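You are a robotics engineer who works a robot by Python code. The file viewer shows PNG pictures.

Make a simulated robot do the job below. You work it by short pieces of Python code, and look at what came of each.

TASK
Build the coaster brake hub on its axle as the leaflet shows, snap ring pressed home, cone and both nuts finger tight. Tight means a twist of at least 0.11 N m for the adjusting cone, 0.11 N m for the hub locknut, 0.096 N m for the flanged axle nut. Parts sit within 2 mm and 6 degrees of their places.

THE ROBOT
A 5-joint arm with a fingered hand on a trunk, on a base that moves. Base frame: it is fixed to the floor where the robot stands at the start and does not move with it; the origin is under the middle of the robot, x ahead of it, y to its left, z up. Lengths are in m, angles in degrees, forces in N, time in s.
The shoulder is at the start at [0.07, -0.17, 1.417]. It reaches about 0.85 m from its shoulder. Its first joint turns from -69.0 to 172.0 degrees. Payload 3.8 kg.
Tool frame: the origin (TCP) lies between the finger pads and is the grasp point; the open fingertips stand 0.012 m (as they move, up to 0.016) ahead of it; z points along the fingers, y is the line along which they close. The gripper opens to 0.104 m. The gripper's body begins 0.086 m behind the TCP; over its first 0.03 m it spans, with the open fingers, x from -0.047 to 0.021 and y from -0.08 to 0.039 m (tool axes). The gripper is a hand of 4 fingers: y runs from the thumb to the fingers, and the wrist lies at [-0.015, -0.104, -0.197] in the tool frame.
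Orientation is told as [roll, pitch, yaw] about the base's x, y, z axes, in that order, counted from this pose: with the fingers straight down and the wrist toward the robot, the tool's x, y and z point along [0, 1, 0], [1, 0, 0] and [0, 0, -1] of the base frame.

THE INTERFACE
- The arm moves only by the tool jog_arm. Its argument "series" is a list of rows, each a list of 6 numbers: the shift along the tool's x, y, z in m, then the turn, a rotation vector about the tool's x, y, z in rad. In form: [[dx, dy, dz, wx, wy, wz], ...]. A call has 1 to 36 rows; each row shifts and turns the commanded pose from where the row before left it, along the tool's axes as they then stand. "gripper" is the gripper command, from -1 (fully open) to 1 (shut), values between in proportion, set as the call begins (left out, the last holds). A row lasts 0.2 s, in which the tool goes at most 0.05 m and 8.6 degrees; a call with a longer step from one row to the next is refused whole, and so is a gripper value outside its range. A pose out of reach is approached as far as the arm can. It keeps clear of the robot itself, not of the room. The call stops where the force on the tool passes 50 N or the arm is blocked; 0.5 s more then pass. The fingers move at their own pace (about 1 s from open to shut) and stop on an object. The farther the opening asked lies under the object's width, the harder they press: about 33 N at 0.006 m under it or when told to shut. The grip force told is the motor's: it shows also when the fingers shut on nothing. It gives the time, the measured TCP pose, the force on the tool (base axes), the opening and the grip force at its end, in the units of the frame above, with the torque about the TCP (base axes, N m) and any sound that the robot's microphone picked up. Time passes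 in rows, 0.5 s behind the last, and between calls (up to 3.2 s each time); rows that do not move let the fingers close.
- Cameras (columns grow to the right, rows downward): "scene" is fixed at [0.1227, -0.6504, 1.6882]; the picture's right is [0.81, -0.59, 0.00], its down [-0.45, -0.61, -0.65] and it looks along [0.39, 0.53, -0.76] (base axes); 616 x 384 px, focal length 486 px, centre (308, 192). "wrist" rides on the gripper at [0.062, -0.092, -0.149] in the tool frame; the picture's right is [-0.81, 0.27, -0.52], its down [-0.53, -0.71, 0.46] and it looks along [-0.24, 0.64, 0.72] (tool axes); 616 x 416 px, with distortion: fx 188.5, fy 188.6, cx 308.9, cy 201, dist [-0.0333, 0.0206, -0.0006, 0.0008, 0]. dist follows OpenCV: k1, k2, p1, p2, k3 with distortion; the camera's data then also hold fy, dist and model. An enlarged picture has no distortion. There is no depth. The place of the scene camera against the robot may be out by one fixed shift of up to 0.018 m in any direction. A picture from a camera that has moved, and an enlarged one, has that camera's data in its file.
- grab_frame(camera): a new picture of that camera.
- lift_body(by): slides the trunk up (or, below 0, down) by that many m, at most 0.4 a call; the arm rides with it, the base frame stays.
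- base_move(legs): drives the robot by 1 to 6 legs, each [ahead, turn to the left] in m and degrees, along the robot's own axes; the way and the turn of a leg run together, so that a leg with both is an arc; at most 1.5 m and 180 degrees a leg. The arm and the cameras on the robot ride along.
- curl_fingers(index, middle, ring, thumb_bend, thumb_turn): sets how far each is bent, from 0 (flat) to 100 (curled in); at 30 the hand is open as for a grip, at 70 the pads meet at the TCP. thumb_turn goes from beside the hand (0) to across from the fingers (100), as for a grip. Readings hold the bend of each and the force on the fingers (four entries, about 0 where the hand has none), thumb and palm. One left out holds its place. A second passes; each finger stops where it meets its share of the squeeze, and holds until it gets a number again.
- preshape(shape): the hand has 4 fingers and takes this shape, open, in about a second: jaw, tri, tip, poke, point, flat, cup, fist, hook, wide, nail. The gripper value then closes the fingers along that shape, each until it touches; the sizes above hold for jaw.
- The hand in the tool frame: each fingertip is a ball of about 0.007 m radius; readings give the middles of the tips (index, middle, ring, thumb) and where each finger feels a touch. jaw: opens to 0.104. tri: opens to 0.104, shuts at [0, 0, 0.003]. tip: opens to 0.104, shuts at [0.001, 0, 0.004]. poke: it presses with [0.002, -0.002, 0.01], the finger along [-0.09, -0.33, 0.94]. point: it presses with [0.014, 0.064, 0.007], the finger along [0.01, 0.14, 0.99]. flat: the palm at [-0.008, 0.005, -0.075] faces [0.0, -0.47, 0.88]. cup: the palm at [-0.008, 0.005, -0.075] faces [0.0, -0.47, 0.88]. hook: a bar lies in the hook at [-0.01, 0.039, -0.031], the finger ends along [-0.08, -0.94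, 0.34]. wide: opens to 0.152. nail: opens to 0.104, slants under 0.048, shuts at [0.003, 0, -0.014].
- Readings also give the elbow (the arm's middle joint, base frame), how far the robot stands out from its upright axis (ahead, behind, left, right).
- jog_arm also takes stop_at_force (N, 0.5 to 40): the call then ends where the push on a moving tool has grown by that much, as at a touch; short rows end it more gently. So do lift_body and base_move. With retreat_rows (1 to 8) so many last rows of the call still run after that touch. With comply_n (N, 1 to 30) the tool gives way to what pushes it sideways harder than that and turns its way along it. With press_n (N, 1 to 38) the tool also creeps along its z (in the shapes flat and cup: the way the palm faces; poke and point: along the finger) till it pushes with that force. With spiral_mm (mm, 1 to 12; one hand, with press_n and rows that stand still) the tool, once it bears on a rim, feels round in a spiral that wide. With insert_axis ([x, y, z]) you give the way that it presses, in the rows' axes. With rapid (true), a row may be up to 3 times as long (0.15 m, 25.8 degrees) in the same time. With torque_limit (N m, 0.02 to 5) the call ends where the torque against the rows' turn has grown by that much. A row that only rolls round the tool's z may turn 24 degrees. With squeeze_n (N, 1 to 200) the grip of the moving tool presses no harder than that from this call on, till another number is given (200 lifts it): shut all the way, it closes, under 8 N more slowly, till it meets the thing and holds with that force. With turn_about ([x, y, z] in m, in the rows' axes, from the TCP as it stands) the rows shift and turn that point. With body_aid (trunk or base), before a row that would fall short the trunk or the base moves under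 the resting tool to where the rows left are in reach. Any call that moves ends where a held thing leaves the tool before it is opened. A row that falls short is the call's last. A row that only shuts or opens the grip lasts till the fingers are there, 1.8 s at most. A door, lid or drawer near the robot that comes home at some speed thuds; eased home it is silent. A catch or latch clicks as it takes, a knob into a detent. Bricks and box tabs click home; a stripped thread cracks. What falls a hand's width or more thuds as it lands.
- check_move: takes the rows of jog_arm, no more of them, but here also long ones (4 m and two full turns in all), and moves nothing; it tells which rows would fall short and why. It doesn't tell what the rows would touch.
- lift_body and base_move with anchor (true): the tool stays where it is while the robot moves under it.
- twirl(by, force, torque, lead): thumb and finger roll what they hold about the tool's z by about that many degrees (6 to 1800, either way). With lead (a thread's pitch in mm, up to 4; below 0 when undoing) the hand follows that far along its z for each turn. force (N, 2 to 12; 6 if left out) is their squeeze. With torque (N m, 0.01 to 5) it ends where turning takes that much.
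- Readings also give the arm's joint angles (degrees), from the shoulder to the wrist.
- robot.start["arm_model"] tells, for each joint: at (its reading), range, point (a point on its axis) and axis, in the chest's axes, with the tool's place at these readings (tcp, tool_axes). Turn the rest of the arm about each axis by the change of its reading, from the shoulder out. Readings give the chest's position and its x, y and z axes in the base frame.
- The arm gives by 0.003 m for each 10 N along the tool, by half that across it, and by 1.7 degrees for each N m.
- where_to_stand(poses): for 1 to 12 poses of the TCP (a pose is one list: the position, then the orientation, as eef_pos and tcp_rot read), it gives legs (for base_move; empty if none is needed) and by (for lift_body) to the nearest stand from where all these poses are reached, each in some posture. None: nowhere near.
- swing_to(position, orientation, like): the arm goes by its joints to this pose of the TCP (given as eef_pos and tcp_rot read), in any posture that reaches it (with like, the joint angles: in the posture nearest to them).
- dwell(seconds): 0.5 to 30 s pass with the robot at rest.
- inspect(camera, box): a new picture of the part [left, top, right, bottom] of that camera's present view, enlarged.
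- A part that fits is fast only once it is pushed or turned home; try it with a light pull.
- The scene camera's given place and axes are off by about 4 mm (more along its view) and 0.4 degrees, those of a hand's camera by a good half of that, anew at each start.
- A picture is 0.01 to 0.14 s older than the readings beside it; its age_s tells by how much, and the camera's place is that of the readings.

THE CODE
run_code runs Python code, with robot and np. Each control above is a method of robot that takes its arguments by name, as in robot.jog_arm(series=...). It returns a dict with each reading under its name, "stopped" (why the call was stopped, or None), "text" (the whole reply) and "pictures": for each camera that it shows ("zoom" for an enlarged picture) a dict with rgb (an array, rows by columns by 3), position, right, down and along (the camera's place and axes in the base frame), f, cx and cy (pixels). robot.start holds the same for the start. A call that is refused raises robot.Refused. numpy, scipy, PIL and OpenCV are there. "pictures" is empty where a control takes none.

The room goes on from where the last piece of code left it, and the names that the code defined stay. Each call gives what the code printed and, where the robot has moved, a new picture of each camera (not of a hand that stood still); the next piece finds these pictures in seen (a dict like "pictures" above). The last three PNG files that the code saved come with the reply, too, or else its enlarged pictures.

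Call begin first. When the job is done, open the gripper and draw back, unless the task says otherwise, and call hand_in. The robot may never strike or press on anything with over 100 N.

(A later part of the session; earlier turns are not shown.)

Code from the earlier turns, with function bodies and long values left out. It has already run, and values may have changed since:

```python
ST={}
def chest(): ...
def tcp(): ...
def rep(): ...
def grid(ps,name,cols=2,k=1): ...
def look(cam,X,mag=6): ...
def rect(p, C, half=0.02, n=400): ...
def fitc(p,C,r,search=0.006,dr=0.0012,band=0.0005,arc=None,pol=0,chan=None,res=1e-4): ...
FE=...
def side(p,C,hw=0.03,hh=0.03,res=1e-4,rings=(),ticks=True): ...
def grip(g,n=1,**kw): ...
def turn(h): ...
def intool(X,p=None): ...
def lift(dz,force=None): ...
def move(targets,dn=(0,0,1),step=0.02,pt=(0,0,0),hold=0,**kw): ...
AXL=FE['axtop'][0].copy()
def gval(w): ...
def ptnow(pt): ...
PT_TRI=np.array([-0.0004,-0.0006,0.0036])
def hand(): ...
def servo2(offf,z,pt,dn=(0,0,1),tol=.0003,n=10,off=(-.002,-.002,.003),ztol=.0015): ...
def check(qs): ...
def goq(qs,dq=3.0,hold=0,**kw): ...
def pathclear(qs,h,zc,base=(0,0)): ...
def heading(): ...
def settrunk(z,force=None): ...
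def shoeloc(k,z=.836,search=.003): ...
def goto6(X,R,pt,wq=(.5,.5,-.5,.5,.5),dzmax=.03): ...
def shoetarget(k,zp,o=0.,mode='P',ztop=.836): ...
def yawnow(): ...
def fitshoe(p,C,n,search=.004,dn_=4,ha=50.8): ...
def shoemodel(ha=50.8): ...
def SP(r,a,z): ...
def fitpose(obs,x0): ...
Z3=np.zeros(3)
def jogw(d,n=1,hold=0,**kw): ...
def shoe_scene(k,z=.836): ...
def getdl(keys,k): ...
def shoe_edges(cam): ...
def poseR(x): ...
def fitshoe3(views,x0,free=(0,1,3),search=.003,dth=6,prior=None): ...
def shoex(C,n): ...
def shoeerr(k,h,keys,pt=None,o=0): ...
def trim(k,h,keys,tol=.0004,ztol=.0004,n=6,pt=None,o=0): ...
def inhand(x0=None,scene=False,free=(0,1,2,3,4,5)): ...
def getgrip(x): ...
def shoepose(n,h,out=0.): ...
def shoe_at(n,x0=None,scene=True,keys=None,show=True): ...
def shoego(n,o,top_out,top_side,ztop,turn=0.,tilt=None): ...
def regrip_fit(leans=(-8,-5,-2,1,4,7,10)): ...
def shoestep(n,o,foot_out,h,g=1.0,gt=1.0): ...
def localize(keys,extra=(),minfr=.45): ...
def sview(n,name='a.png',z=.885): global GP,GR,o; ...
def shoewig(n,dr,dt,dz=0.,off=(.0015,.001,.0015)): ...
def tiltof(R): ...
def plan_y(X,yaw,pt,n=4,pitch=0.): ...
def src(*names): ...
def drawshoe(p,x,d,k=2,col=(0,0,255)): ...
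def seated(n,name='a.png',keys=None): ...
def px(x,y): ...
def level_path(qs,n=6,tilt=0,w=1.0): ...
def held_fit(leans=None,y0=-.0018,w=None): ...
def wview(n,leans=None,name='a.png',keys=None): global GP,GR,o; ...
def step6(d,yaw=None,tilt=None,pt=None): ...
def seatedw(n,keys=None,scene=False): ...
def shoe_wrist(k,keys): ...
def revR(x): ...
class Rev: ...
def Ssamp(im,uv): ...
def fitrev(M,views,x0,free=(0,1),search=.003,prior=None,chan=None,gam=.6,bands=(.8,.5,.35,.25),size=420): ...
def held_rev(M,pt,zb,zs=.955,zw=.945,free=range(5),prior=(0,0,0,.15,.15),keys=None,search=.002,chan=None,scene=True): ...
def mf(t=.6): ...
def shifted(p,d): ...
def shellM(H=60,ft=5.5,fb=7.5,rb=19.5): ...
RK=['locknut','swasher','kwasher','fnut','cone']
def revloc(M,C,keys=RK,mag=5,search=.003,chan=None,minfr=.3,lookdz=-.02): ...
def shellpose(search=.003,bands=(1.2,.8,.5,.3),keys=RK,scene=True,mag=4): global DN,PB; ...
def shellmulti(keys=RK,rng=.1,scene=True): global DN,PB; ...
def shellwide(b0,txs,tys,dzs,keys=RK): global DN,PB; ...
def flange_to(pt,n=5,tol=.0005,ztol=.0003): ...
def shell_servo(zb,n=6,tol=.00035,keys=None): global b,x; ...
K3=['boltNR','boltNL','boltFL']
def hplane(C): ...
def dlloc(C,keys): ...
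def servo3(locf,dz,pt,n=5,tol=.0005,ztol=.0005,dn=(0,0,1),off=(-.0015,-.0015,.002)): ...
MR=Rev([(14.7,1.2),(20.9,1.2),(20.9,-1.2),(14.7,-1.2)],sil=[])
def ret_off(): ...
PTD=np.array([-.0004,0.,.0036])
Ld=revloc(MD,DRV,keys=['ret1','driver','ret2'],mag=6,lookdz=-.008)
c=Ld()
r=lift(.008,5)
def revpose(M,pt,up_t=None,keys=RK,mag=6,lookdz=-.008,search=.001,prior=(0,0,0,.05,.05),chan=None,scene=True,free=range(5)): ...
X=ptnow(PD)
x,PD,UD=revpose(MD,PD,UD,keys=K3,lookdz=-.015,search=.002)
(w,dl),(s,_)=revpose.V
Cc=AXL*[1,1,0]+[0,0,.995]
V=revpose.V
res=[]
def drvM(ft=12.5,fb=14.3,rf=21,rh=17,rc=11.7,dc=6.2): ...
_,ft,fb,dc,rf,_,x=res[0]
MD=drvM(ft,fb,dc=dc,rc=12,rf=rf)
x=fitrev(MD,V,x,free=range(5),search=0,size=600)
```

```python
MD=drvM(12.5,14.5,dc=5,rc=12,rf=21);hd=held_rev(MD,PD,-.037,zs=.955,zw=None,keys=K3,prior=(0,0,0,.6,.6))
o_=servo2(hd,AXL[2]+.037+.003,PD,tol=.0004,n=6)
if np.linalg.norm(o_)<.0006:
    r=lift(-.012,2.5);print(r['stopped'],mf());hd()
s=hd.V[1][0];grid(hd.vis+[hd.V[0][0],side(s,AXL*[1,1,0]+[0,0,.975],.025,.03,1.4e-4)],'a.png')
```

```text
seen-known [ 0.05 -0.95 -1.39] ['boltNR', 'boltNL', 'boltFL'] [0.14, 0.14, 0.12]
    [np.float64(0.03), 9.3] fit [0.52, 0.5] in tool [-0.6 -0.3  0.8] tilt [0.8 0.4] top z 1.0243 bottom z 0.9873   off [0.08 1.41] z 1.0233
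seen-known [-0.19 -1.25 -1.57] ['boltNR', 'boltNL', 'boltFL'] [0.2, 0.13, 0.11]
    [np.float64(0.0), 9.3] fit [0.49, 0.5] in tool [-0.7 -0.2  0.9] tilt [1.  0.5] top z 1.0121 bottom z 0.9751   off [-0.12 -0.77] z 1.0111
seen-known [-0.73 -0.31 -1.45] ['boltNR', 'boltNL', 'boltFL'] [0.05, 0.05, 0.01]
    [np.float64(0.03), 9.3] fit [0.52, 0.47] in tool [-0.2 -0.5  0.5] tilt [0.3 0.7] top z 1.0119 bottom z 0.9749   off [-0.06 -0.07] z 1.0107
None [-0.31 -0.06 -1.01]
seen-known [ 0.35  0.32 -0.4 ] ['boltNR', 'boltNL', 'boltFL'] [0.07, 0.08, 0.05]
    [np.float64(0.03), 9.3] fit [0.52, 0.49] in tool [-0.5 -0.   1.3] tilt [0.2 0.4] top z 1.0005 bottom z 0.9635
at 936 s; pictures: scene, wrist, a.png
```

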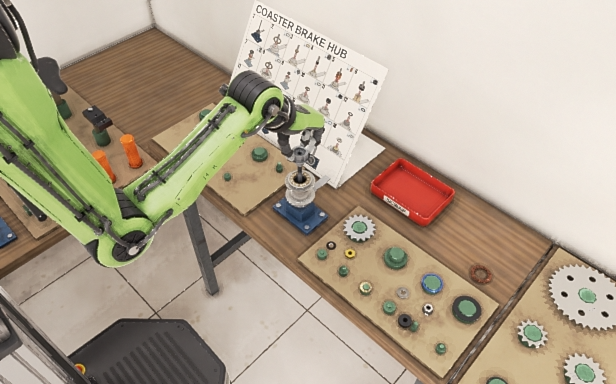

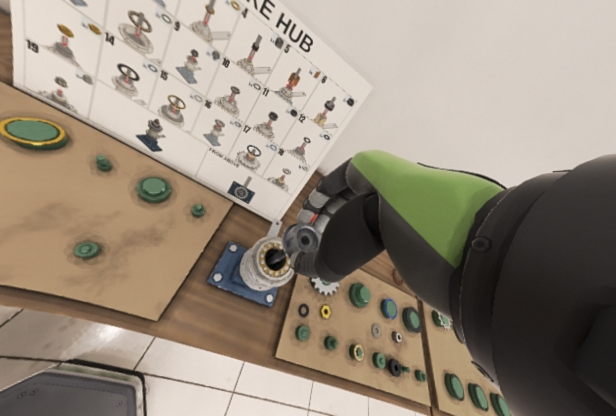

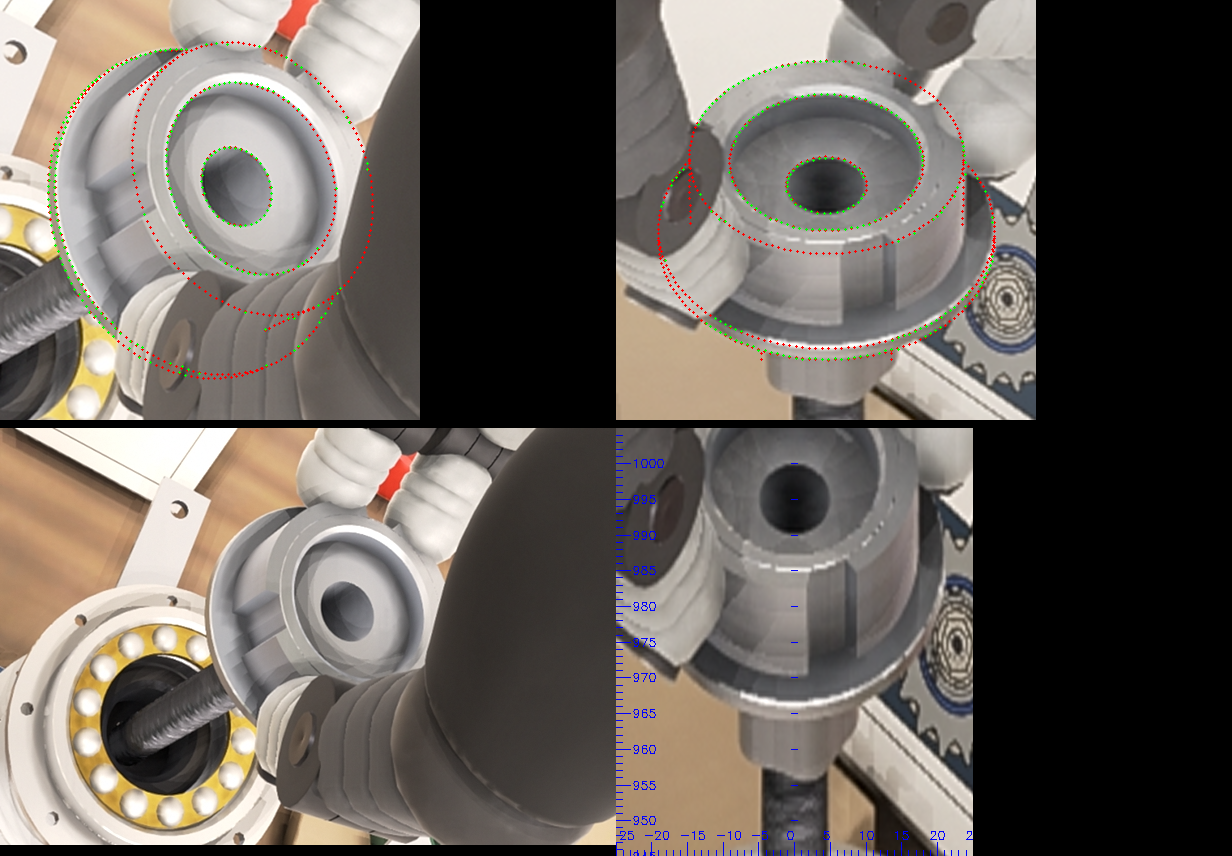

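```python
r=lift(.952-1.0005,3);print(r['stopped'],mf());hd=held_rev(MD,hd.st['pt'],-.037,zs=None,zw=None,keys=K3,prior=(0,0,0,.6,.6));hd();print()
r=lift(.939-hd.x[2],3);print(r['stopped'],mf());hd();print()
for i in range(4):
    if r['stopped'] or ST['mean force'][2]>.6: break
    r=lift(-.0015,3);print(r['stopped'],mf());hd();print()
s=hd.V[1][0];grid(hd.vis+[hd.V[0][0],side(s,AXL*[1,1,0]+[0,0,.915],.035,.03,1.4e-4)],'a.png')
```

```text
None [-0.1   0.37 -1.36]
seen-known [-1.52 -0.3  -1.68] ['boltNR', 'boltNL', 'boltFL'] [0.07, 0.09, 0.03]
    [] fit [0.49, 0.37] in tool [-0.5 -0.4  1.3] tilt [-0.   0.5] top z 0.9515 bottom z 0.9145 
None [-0.34  0.19 -1.24]
seen-known [-0.29  0.71 -0.82] ['boltNR', 'boltNL', 'boltFL'] [0.01, 0.03, 0.04]
    [] fit [0.49, 0.4] in tool [-0.8 -0.2  1.3] tilt [ 0.  -0.1] top z 0.939 bottom z 0.902 
None [ 0.1  -0.15 -1.48]
seen-known [ 0.68 -1.06 -1.63] ['boltNR', 'boltNL', 'boltFL'] [0.15, 0.11, 0.05]
    [] fit [0.48, 0.4] in tool [-0.9 -0.1  1.4] tilt [ 0.4 -0.1] top z 0.9368 bottom z 0.8998 
None [0.25 0.23 0.49]
seen-known [ 0.04 -0.48 -1.91] ['boltNR', 'boltNL', 'boltFL'] [0.02, 0.06, 0.04]
    [] fit [0.47, 0.4] in tool [-0.8 -0.3  0.8] tilt [ 0.4 -0.1] top z 0.9362 bottom z 0.8992 
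the force on the tool changed by as much as was asked; the commanded pose is now the measured one [0.54 0.8  0.62]
seen-known [ 1.18  0.22 -1.84] ['boltNR', 'boltNL', 'boltFL'] [0.06, 0.06, 0.06]
    [] fit [0.49, 0.43] in tool [-0.8 -0.2  0.8] tilt [ 0.6 -0.5] top z 0.936 bottom z 0.899
at 947 s; pictures: scene, wrist, a.png
```

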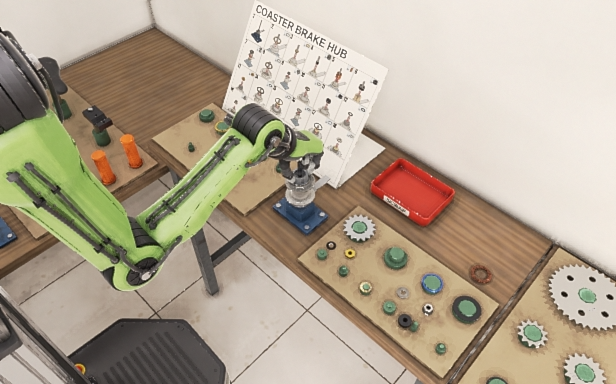

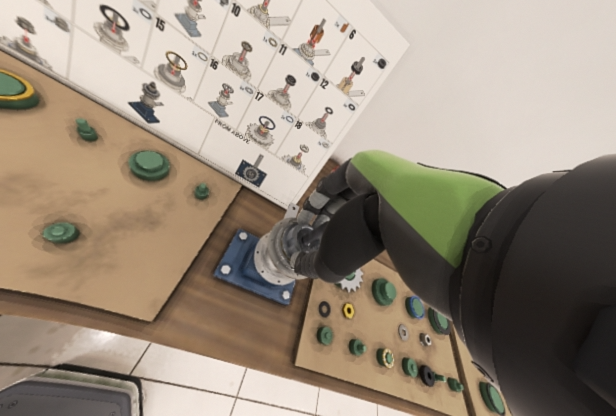

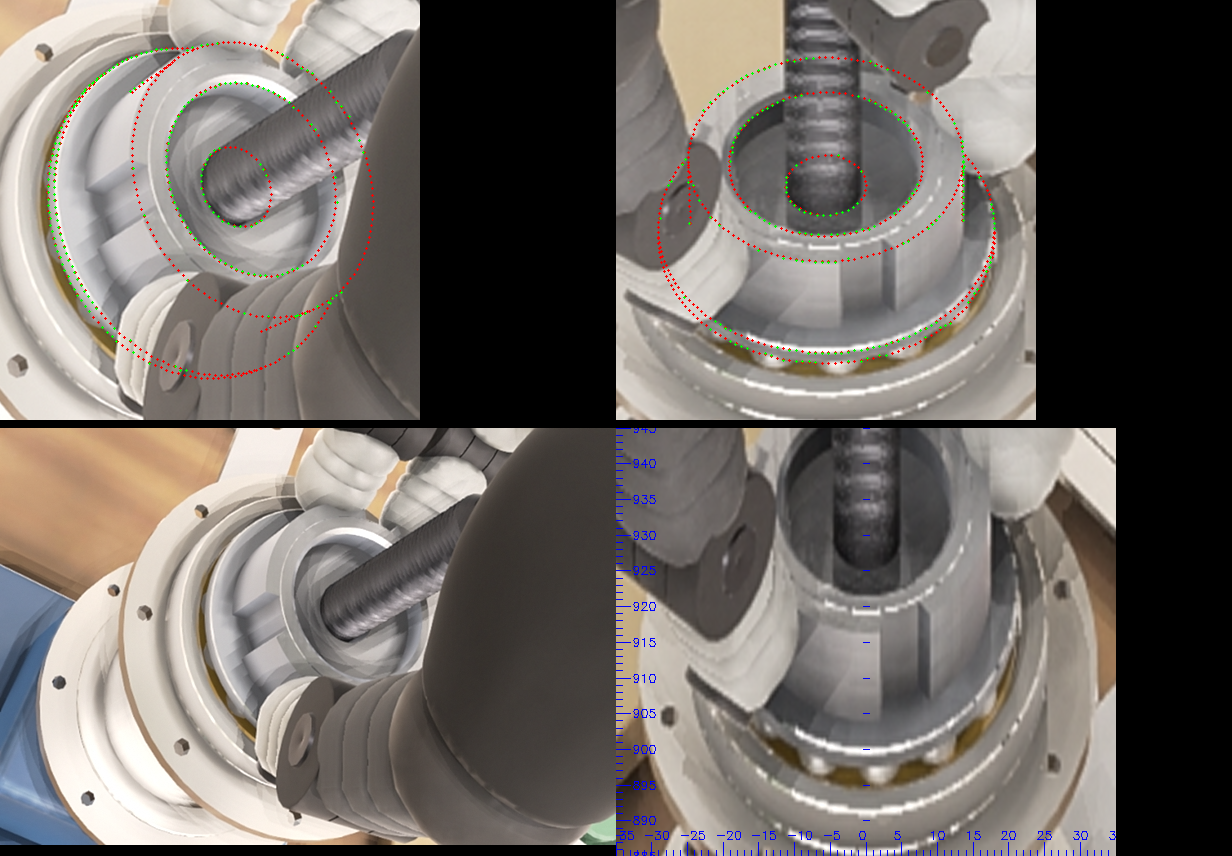

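```python
r=grip(gval(.046),2);rep()
r=lift(.07,4);rep();print(r['stopped'])
grid([look('scene',[AXL[0],AXL[1],.93]),look('wrist',[AXL[0],AXL[1],.93],4)],'a.png')
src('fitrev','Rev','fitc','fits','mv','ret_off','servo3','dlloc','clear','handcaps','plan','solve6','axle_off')
```

```text
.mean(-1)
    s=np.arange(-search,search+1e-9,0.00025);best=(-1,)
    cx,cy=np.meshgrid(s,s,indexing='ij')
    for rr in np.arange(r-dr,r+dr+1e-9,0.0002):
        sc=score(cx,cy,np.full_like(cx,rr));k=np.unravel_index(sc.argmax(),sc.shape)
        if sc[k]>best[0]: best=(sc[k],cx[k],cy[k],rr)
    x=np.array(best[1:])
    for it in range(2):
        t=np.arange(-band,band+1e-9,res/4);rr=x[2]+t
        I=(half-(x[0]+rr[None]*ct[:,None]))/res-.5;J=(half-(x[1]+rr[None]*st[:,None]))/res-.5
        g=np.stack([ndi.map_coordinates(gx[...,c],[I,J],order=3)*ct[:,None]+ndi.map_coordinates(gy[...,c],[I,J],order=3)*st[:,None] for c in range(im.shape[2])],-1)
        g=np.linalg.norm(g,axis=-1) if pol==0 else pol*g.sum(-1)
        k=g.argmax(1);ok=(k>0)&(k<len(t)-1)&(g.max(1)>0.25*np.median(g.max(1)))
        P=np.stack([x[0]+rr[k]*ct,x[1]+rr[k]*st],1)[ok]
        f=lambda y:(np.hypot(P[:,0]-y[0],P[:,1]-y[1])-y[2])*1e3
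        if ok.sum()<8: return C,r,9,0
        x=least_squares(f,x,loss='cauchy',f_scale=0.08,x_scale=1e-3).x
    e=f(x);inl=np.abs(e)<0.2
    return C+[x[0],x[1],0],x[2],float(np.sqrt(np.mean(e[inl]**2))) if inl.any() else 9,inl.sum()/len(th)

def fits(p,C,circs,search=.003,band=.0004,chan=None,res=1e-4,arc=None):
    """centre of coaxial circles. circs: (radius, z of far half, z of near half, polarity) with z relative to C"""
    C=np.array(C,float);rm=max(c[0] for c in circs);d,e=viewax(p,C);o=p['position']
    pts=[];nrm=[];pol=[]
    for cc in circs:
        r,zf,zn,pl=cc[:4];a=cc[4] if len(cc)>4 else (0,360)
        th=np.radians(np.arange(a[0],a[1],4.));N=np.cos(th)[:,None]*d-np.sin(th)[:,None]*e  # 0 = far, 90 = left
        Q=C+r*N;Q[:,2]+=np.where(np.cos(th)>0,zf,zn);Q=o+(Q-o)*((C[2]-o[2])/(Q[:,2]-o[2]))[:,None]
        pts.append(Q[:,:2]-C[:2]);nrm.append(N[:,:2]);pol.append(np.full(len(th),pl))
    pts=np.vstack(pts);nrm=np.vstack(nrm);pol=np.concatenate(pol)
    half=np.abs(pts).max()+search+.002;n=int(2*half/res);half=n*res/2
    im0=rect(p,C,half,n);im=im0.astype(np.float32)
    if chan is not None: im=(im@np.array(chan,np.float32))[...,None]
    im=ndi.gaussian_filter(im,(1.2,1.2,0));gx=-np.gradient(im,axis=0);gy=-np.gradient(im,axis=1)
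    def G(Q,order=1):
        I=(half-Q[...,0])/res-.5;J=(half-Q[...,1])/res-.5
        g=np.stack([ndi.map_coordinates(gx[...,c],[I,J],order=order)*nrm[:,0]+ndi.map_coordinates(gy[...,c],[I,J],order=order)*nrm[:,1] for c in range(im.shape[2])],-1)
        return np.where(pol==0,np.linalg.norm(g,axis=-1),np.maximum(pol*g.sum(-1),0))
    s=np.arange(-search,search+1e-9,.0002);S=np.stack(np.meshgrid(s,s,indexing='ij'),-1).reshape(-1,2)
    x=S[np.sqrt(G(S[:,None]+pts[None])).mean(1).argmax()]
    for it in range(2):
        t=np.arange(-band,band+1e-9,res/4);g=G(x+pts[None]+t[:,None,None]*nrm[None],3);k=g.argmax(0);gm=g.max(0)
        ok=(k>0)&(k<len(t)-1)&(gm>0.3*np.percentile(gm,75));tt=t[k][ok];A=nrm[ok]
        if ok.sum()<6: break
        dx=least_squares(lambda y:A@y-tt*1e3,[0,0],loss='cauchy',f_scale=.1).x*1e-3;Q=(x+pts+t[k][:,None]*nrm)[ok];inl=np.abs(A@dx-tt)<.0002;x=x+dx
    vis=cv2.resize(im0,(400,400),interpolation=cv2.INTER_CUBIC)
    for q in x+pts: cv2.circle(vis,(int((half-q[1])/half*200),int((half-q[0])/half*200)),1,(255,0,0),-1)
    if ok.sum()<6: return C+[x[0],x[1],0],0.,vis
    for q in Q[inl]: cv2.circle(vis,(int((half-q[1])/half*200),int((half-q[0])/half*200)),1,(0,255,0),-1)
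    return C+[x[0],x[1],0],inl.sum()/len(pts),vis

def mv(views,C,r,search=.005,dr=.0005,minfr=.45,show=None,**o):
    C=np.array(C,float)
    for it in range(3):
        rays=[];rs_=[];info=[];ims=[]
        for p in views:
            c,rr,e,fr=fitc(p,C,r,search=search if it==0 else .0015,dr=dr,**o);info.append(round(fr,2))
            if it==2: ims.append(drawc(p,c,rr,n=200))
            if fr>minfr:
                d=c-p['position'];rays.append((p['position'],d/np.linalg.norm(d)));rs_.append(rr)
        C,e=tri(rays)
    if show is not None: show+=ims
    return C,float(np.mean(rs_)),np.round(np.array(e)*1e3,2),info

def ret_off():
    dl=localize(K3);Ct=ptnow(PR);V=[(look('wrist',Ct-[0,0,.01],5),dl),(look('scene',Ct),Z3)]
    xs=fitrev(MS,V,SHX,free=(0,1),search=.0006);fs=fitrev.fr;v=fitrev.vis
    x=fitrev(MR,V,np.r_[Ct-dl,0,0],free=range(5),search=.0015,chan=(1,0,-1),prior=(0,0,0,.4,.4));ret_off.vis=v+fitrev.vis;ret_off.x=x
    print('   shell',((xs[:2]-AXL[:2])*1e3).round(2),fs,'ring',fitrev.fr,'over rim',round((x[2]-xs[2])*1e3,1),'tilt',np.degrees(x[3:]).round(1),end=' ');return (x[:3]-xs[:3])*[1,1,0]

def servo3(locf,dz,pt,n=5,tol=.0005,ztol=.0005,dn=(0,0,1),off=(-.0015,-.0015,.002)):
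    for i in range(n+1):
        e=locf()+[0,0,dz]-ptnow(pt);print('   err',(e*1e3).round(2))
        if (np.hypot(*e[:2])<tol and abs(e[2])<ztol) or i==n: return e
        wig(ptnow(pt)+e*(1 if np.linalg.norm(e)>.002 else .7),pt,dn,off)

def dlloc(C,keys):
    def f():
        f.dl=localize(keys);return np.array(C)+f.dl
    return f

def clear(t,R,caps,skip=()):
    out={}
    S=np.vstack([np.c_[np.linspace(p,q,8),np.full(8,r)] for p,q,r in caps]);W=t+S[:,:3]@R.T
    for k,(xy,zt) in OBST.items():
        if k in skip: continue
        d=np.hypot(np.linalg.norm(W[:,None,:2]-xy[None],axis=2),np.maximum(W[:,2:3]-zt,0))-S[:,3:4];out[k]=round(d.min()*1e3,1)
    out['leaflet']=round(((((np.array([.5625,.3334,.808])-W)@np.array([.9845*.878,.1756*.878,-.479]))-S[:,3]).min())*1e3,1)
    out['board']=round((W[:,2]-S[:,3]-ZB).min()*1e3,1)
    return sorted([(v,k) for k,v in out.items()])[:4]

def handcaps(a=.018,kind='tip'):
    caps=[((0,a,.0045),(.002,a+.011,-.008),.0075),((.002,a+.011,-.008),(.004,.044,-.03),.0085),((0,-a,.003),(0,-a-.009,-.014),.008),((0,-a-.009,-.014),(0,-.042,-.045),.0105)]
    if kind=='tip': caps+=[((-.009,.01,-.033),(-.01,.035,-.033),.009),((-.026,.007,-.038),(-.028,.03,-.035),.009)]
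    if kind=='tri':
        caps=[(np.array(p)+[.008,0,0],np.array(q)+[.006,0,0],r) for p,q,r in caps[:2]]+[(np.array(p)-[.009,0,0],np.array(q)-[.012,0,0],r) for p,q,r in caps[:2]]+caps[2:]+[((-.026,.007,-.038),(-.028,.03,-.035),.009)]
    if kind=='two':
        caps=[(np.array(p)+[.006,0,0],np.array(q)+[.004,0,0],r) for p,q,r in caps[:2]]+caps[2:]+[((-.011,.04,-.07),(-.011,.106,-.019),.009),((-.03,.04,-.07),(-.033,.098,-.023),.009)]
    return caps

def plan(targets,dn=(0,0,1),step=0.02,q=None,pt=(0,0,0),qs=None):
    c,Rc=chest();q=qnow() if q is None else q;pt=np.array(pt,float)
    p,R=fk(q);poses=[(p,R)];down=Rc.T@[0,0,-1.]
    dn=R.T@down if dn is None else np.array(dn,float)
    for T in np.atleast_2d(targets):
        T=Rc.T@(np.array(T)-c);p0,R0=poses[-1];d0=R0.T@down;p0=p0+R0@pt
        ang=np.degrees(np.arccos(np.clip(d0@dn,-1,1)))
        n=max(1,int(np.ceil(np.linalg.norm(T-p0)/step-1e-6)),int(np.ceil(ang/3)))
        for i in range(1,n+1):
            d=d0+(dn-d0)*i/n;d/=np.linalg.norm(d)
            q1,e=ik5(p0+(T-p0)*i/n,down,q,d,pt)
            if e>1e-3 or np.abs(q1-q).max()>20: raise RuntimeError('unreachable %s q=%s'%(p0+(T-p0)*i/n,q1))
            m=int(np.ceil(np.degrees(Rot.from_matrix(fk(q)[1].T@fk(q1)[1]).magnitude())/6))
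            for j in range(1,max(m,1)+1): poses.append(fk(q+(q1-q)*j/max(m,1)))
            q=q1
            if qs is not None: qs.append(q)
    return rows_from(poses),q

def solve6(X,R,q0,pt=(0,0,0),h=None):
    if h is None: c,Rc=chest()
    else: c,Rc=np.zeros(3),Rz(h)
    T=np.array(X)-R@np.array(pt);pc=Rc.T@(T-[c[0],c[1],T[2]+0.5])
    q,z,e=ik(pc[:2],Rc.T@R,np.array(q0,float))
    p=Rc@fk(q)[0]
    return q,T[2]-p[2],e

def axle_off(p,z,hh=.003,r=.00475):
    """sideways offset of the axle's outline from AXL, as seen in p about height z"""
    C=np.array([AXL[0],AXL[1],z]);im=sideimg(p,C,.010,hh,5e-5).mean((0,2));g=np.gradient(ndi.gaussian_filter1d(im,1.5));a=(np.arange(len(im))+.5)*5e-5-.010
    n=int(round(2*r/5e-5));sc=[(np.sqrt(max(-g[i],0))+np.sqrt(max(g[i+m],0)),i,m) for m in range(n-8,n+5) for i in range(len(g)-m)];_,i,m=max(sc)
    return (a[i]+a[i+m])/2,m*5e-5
at 953 s; pictures: scene, wrist, a.png
```

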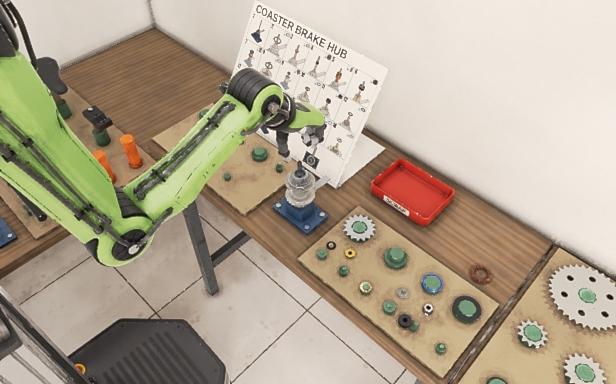

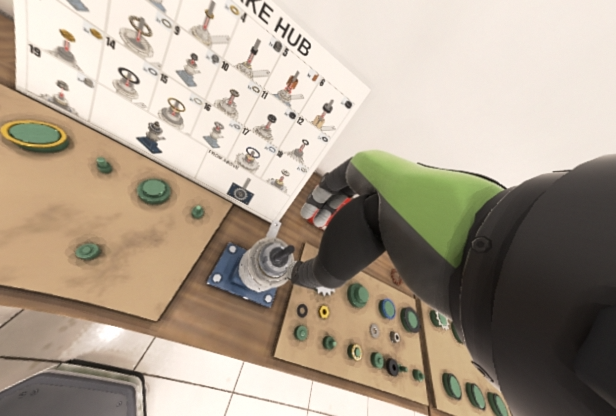

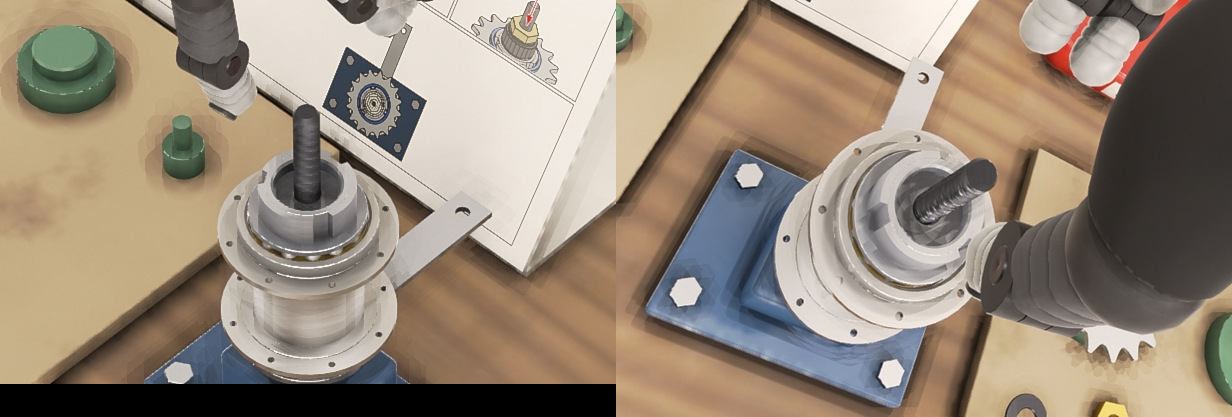

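```python
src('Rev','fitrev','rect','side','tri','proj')
dl=localize(K3)
V=[(look('wrist',[AXL[0],AXL[1],.93],5),dl),(look('scene',[AXL[0],AXL[1],.93]),Z3)]
x=fitrev(MD,V,np.r_[AXL[0],AXL[1],.936,0,0],free=range(5),search=.001,prior=(0,0,0,.05,.05));print(fitrev.fr,x[:3]-[AXL[0],AXL[1],0],np.degrees(x[3:]))
grid([look('scene',[.52,-.23,.815],6),look('scene',[.52,-.34,.815],6),look('scene',[.55,-.42,.815],6),look('scene',[.62,-.44,.815],6)],'a.png')
grid([robot.inspect(camera='wrist',box=[20,10,170,120])['pictures']['zoom'],robot.inspect(camera='wrist',box=[130,60,280,170])['pictures']['zoom'],robot.inspect(camera='wrist',box=[200,90,330,210])['pictures']['zoom'],robot.inspect(camera='wrist',box=[170,0,350,130])['pictures']['zoom']],'b.png')
```

```text
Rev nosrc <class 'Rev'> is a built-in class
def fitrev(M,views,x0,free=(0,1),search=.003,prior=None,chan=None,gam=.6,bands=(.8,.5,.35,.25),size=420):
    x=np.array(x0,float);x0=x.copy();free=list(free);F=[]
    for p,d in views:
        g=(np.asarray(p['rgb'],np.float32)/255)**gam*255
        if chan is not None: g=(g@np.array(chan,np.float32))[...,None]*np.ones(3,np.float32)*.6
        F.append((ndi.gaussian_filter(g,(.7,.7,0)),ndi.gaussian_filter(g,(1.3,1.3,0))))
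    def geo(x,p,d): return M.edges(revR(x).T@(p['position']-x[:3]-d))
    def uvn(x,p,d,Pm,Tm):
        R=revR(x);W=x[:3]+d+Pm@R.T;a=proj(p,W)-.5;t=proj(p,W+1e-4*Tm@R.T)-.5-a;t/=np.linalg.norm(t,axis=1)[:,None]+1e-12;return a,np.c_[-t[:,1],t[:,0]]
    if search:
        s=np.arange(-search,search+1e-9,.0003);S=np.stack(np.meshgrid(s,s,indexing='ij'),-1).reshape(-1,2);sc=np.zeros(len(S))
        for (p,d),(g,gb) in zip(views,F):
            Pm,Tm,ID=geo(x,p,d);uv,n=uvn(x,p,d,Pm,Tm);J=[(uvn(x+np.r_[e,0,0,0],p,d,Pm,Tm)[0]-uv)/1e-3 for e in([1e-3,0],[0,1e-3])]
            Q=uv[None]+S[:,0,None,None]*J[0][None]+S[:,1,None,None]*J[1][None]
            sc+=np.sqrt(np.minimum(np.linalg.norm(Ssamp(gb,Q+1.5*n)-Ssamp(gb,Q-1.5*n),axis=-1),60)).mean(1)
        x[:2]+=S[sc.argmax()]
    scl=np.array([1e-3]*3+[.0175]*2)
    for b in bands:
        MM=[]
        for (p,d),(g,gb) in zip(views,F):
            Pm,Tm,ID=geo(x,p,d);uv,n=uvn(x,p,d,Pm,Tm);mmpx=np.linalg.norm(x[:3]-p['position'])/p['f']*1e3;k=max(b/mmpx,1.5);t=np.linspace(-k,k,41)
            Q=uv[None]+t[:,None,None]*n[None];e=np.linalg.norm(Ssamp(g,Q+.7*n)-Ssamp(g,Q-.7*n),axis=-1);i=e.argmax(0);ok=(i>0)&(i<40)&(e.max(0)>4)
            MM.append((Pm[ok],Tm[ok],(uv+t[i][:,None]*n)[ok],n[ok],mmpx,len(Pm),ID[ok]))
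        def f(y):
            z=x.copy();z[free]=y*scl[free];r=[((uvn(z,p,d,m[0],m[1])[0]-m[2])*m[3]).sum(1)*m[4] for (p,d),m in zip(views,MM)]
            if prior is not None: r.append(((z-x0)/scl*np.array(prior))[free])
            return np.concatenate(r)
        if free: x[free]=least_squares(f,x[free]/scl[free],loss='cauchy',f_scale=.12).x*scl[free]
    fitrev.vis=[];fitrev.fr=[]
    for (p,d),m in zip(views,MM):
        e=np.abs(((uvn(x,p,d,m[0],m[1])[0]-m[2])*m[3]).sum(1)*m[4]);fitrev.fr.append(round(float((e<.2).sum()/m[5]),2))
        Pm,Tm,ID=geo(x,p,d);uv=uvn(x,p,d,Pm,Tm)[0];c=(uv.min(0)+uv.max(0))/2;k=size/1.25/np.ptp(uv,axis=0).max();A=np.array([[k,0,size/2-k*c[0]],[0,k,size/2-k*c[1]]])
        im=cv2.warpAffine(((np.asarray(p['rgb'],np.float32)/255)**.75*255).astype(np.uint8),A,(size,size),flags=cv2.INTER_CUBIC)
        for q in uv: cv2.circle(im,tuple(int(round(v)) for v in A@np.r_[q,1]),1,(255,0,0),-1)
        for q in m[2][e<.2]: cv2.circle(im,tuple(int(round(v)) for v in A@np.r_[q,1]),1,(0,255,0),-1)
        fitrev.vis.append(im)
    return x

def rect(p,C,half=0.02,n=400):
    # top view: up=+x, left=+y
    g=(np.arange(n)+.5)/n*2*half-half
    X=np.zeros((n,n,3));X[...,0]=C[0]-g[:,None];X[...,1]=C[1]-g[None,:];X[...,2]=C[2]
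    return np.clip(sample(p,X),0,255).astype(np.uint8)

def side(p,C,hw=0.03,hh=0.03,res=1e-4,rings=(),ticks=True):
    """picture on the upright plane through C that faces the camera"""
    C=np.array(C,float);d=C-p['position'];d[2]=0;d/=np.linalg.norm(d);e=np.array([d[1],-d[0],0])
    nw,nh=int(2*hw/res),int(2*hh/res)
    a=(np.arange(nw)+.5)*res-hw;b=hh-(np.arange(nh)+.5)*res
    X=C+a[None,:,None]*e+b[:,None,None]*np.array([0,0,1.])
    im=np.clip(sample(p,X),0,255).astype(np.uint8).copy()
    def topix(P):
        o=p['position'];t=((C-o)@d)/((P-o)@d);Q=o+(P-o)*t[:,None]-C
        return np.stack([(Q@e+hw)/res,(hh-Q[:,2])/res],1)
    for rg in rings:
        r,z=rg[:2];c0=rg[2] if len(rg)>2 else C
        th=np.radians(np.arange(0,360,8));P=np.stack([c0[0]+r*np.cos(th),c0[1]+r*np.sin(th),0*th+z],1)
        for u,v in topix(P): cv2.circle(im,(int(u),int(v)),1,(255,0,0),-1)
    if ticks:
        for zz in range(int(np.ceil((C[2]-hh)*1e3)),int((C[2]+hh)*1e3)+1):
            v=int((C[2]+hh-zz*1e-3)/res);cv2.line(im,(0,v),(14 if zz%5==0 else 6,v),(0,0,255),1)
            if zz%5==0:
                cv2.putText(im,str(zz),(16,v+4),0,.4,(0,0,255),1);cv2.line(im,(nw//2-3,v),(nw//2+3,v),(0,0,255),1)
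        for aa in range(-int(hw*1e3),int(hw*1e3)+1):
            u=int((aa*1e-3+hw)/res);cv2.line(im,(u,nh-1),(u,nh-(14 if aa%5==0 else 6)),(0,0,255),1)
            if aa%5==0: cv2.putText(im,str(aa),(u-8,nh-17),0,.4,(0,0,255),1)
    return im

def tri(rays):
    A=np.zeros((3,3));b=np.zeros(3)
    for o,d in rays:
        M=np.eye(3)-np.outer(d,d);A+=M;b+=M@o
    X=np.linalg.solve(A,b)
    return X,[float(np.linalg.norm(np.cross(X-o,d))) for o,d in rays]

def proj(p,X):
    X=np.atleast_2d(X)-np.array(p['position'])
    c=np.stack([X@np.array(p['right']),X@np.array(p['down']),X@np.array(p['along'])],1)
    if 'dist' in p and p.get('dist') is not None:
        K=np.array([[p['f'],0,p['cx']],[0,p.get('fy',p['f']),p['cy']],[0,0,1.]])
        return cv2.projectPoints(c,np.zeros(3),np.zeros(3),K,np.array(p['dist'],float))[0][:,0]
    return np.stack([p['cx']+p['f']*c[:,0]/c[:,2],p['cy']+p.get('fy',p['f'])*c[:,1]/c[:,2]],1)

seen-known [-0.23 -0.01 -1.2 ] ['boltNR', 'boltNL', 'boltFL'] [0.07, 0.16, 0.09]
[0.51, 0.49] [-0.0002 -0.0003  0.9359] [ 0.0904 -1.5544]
at 953 s; pictures: a.png, b.png
```

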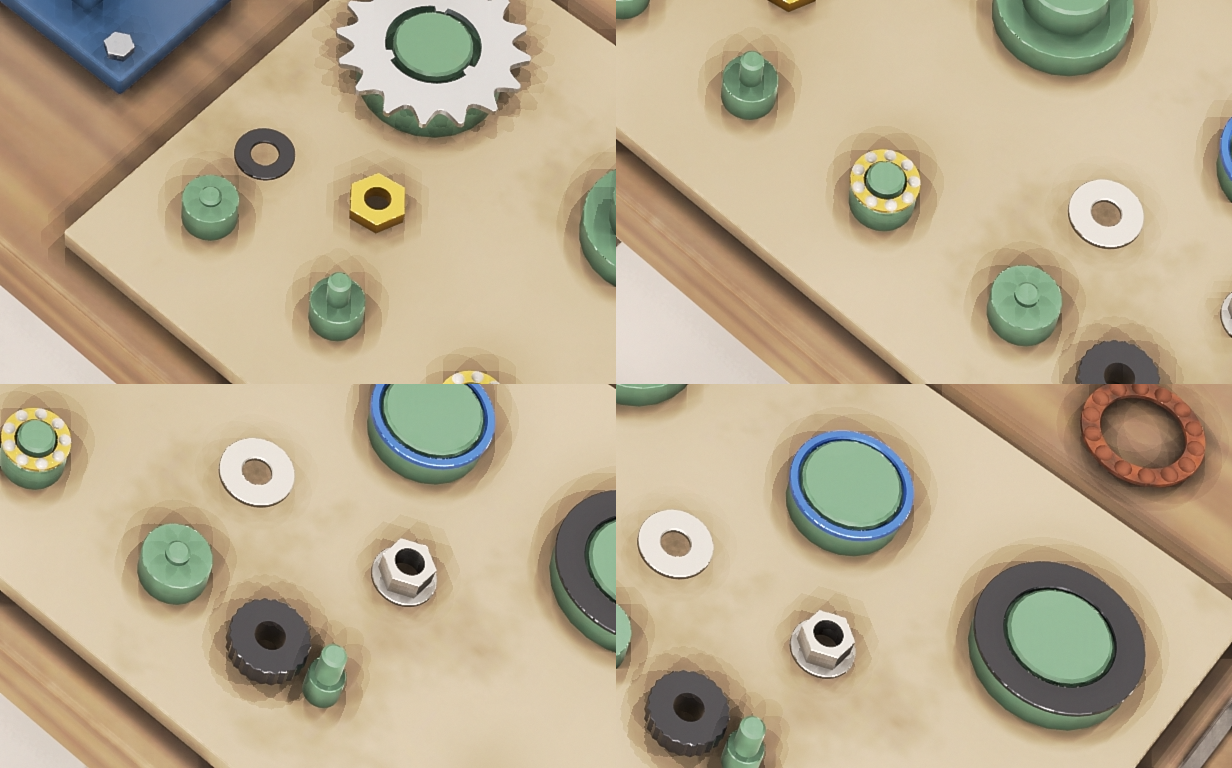

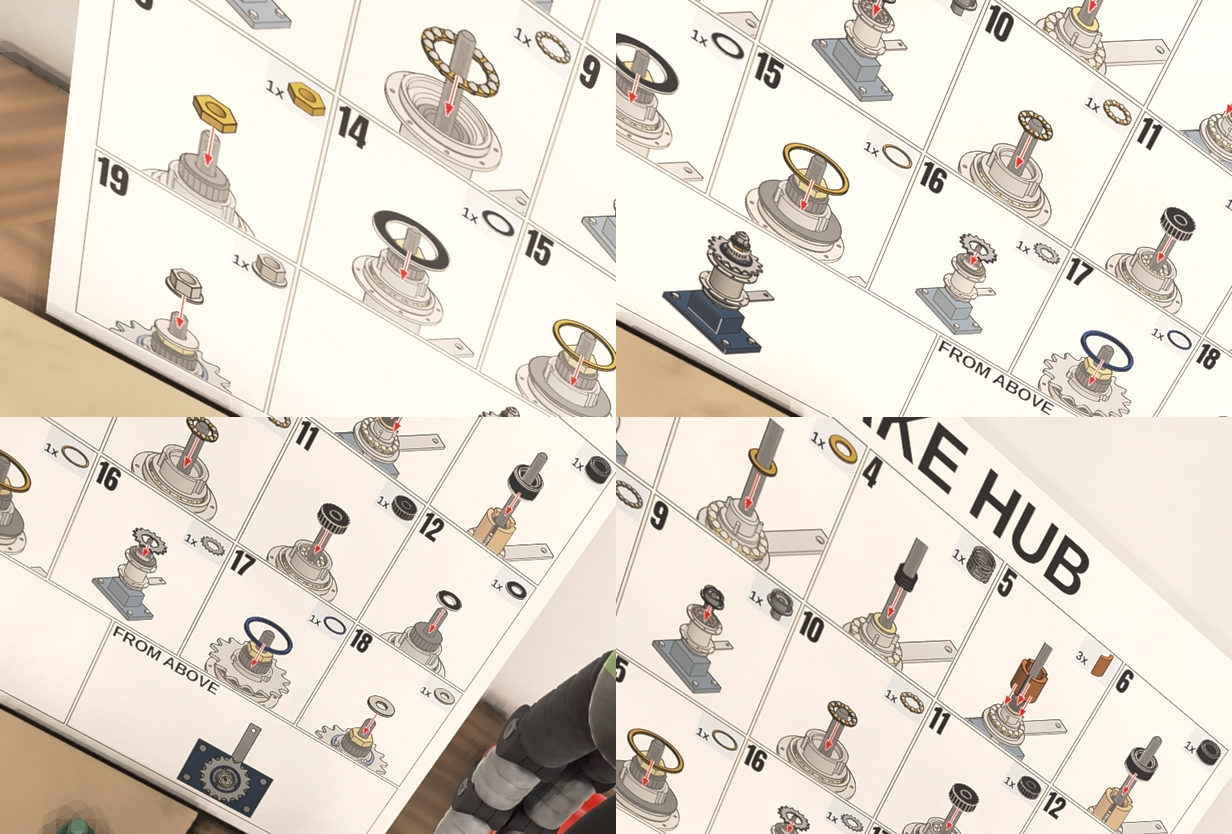

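```python
rep();print(chest()[0]);print(vars(MR).keys());print({k:(v if np.size(v)<40 else np.shape(v)) for k,v in vars(MR).items()})
print({k:(np.round(v[0],4),v[1],v[2]) for k,v in FE.items()})
SR=np.array([.506,-.333,.825])
turn(hplane(SR));rep()
move([[SR[0],SR[1],1.0]],pt=PT_TRI);rep()
```

```text
t 953.3 tcp [ 0.5214 -0.0906  1.0051] [0.1 0.  6.9] eef [ 0.522  -0.0903  1.0038] q [  5.    0.5 108.2 -76.2   1. ] F [0.0, 0.9, 0.6] open 0.0453 grip 0.1 
[-0.0013 -0.0027  1.4536]
dict_keys(['p', 'use', 'sil', 'ds', 'z0', 'rm', 'res', 'm'])
{'p': array([[ 0.0147,  0.0012],
       [ 0.0209,  0.0012],
       [ 0.0209, -0.0012],
       [ 0.0147, -0.0012]]), 'use': range(0, 4), 'sil': [], 'ds': 0.0006, 'z0': np.float64(-0.0021999999999999997), 'rm': np.float64(0.0209), 'res': 5e-05, 'm': (88, 438)}
{'kwasher': (array([ 0.5194, -0.2074,  0.811 ]), 0.011, {'pol': 1}), 'swasher': (array([ 0.5646, -0.3812,  0.8122]), 0.0125, {'chan': (-1, 0, 1), 'pol': -1}), 'bwasher': (array([0.4394, 0.3122, 0.8115]), 0.0094, {'chan': (-1, 0, 1), 'pol': 1}), 'locknut': (array([ 0.5375, -0.2485,  0.8161]), 0.0048, {'pol': 1}), 'fnut': (array([ 0.5771, -0.437 ,  0.8213]), 0.0048, {'pol': 1}), 'cone': (array([ 0.5216, -0.4296,  0.8238]), 0.0048, {'pol': 1}), 'driver': (array([0.5305, 0.18  , 0.8538]), 0.0052, {'pol': 1}), 'boltL': (array([ 0.4839, -0.0418,  0.825 ]), 0.0054, {'chan': (1, 0, 0), 'pol': -1, 'band': 0.0008}), 'boltR': (array([ 0.5538, -0.131 ,  0.815 ]), 0.0054, {'chan': (1, 0, 0), 'pol': -1, 'band': 0.0008}), 'boltF': (array([ 0.5491, -0.1224,  0.825 ]), 0.0054, {'chan': (1, 0, 0), 'pol': -1, 'band': 0.0008}), 'axtop': (array([ 0.5214, -0.0907,  0.9713]), 0.0035, {}), 'spacer': (array([0.5105, 0.2546, 0.84  ]), 0.0205, {'chan': (-1, 0, 1), 'pol': 1}), 'clutch': (array([0.4675, 0.1443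, 0.8268]), 0.0093, {'pol': 1}), 'ret2': (array([0.5423, 0.1109, 0.8289]), 0.0134, {'chan': (0, 1, 0), 'pol': -1}), 'ret1': (array([0.5065, 0.318 , 0.8289]), 0.0134, {'chan': (0, 1, 0), 'pol': -1}), 'spring': (array([0.489 , 0.1098, 0.8216]), 0.0073, {'chan': (-1, 0, 1), 'pol': -1}), 'boltNL': (array([ 0.489 , -0.0504,  0.815 ]), 0.0054, {'chan': (1, 0, 0), 'pol': -1, 'band': 0.0008}), 'boltFL': (array([ 0.5385, -0.042 ,  0.815 ]), 0.0054, {'chan': (1, 0, 0), 'pol': -1, 'band': 0.0008}), 'boltNR': (array([ 0.5042, -0.1395,  0.815 ]), 0.0054, {'chan': (1, 0, 0), 'pol': -1, 'band': 0.0008}), 'flange': (array([ 0.5214, -0.0907,  0.8565]), 0.025, {})}
chest [-0.0017 -0.0028  1.4536] heading -18.34 [-0.0006, 0.0005, -18.1]
t 955.4 tcp [ 0.4292 -0.3119  1.0058] [  0.1  -0.1 -19.2] eef [ 0.4299 -0.3122  1.0048] q [  5.    0.5 108.3 -76.2   1. ] F [-0.1, 0.1, -0.2] open 0.0453 grip 0.1 
t 957.0 tcp [ 0.5069 -0.3316  1.0031] [  0.1   0.1 -18.2] eef [ 0.5072 -0.3319  1.0037] q [ 18.1  -0.2  90.1 -71.3  -0.1] F [0.4, 0.3, -0.2] open 0.0453 grip 0.1
at 957 s; pictures: scene, wrist
```

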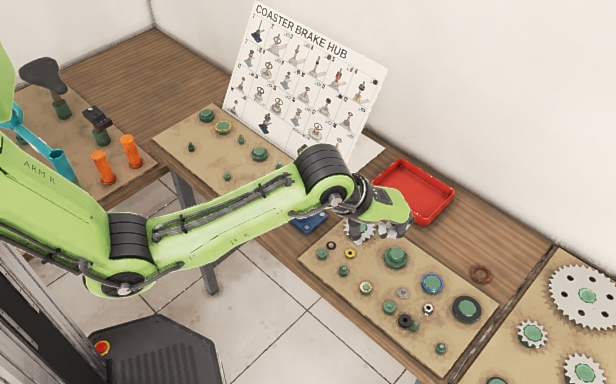

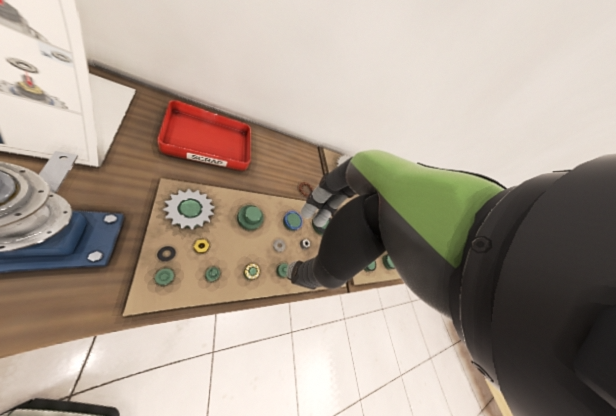

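```python
r=settrunk(1.38,5);move([[SR[0],SR[1],.875]],pt=PT_TRI,hold=1);rep()
dl=localize(RK)
w=look('wrist',SR,6);s=look('scene',SR,6)
grid([side(shifted(w,dl),SR,.02,.02,8e-5),side(s,SR,.02,.02,8e-5),rect(shifted(w,dl),SR,.02,500),rect(s,SR,.02,500)],'a.png')
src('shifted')
```

```text
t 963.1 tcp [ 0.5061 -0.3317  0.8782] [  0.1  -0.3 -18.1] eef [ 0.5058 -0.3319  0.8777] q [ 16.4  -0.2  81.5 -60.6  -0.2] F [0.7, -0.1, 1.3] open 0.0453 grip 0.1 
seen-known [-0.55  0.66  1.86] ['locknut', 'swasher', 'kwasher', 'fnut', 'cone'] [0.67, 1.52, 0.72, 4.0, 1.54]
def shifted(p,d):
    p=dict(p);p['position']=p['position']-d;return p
at 963 s; pictures: scene, wrist, a.png
```

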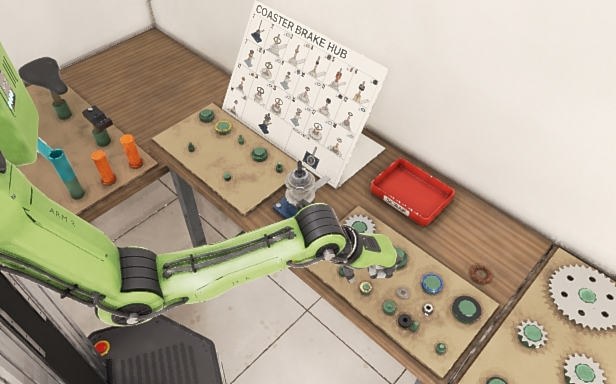

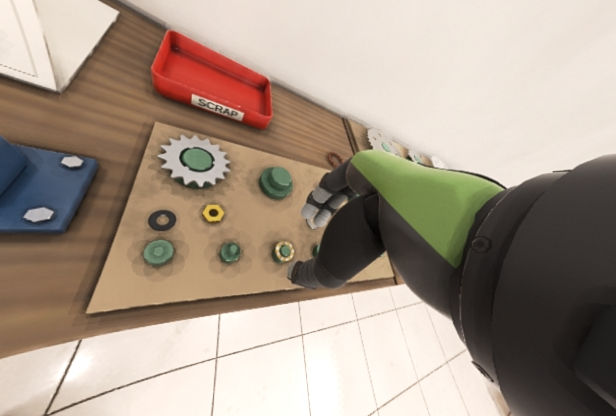

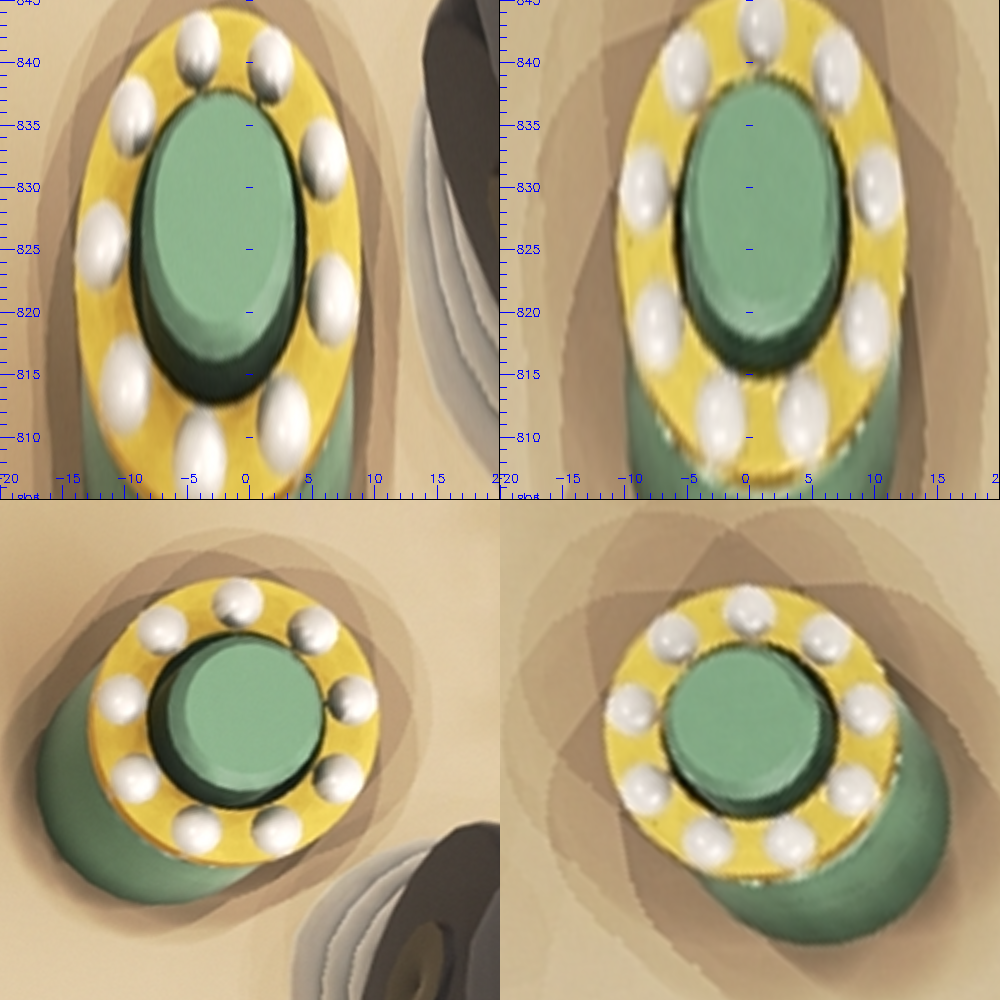

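```python
localize.last=np.zeros(3)
RK1=['locknut','kwasher','boltNR','boltR']
dl=localize(RK1);dl=localize(RK1)
MR2=Rev([(7,.9),(11.5,.9),(11.5,-.9),(7,-.9)],use=range(4),sil=[])
V=[(look('wrist',SR,6),dl),(look('scene',SR),Z3)]
x=fitrev(MR2,V,np.r_[.5065,-.332,.8244,0,0],free=(0,1,2),search=.003,chan=(1,0,-1));print(x,fitrev.fr)
grid(fitrev.vis,'a.png')
for p,d in V:
    for r0,pol in ((.0115,-1),(.007,1)):
        print(fitc(shifted(p,d),x[:3]+[0,0,.0009],r0,search=.001,dr=.0006,chan=(1,0,-1),pol=pol))
```

```text
seen-known [0.92 0.97 0.22] ['locknut', 'kwasher', 'boltNR', 'boltR'] [0.03, 0.07, 0.17, 0.09]
seen-known [0.94 0.98 0.19] ['locknut', 'kwasher', 'boltNR', 'boltR'] [0.04, 0.08, 0.16, 0.08]
[ 0.5074 -0.3329  0.8245  0.      0.    ] [0.64, 0.43]
(array([ 0.5071, -0.3326,  0.8254]), np.float64(0.011716720594028746), 0.08437448238915657, np.float64(0.6888888888888889))
(array([ 0.5073, -0.3327,  0.8254]), np.float64(0.0071614447770530784), 0.07308472232071203, np.float64(0.9444444444444444))
(array([ 0.5071, -0.3333,  0.8254]), np.float64(0.01180617177842677), 0.090044210111477, np.float64(0.6111111111111112))
(array([ 0.5073, -0.3332,  0.8254]), np.float64(0.006964826980481036), 0.0854915143186605, np.float64(0.9333333333333333))
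at 963 s; pictures: a.png
```

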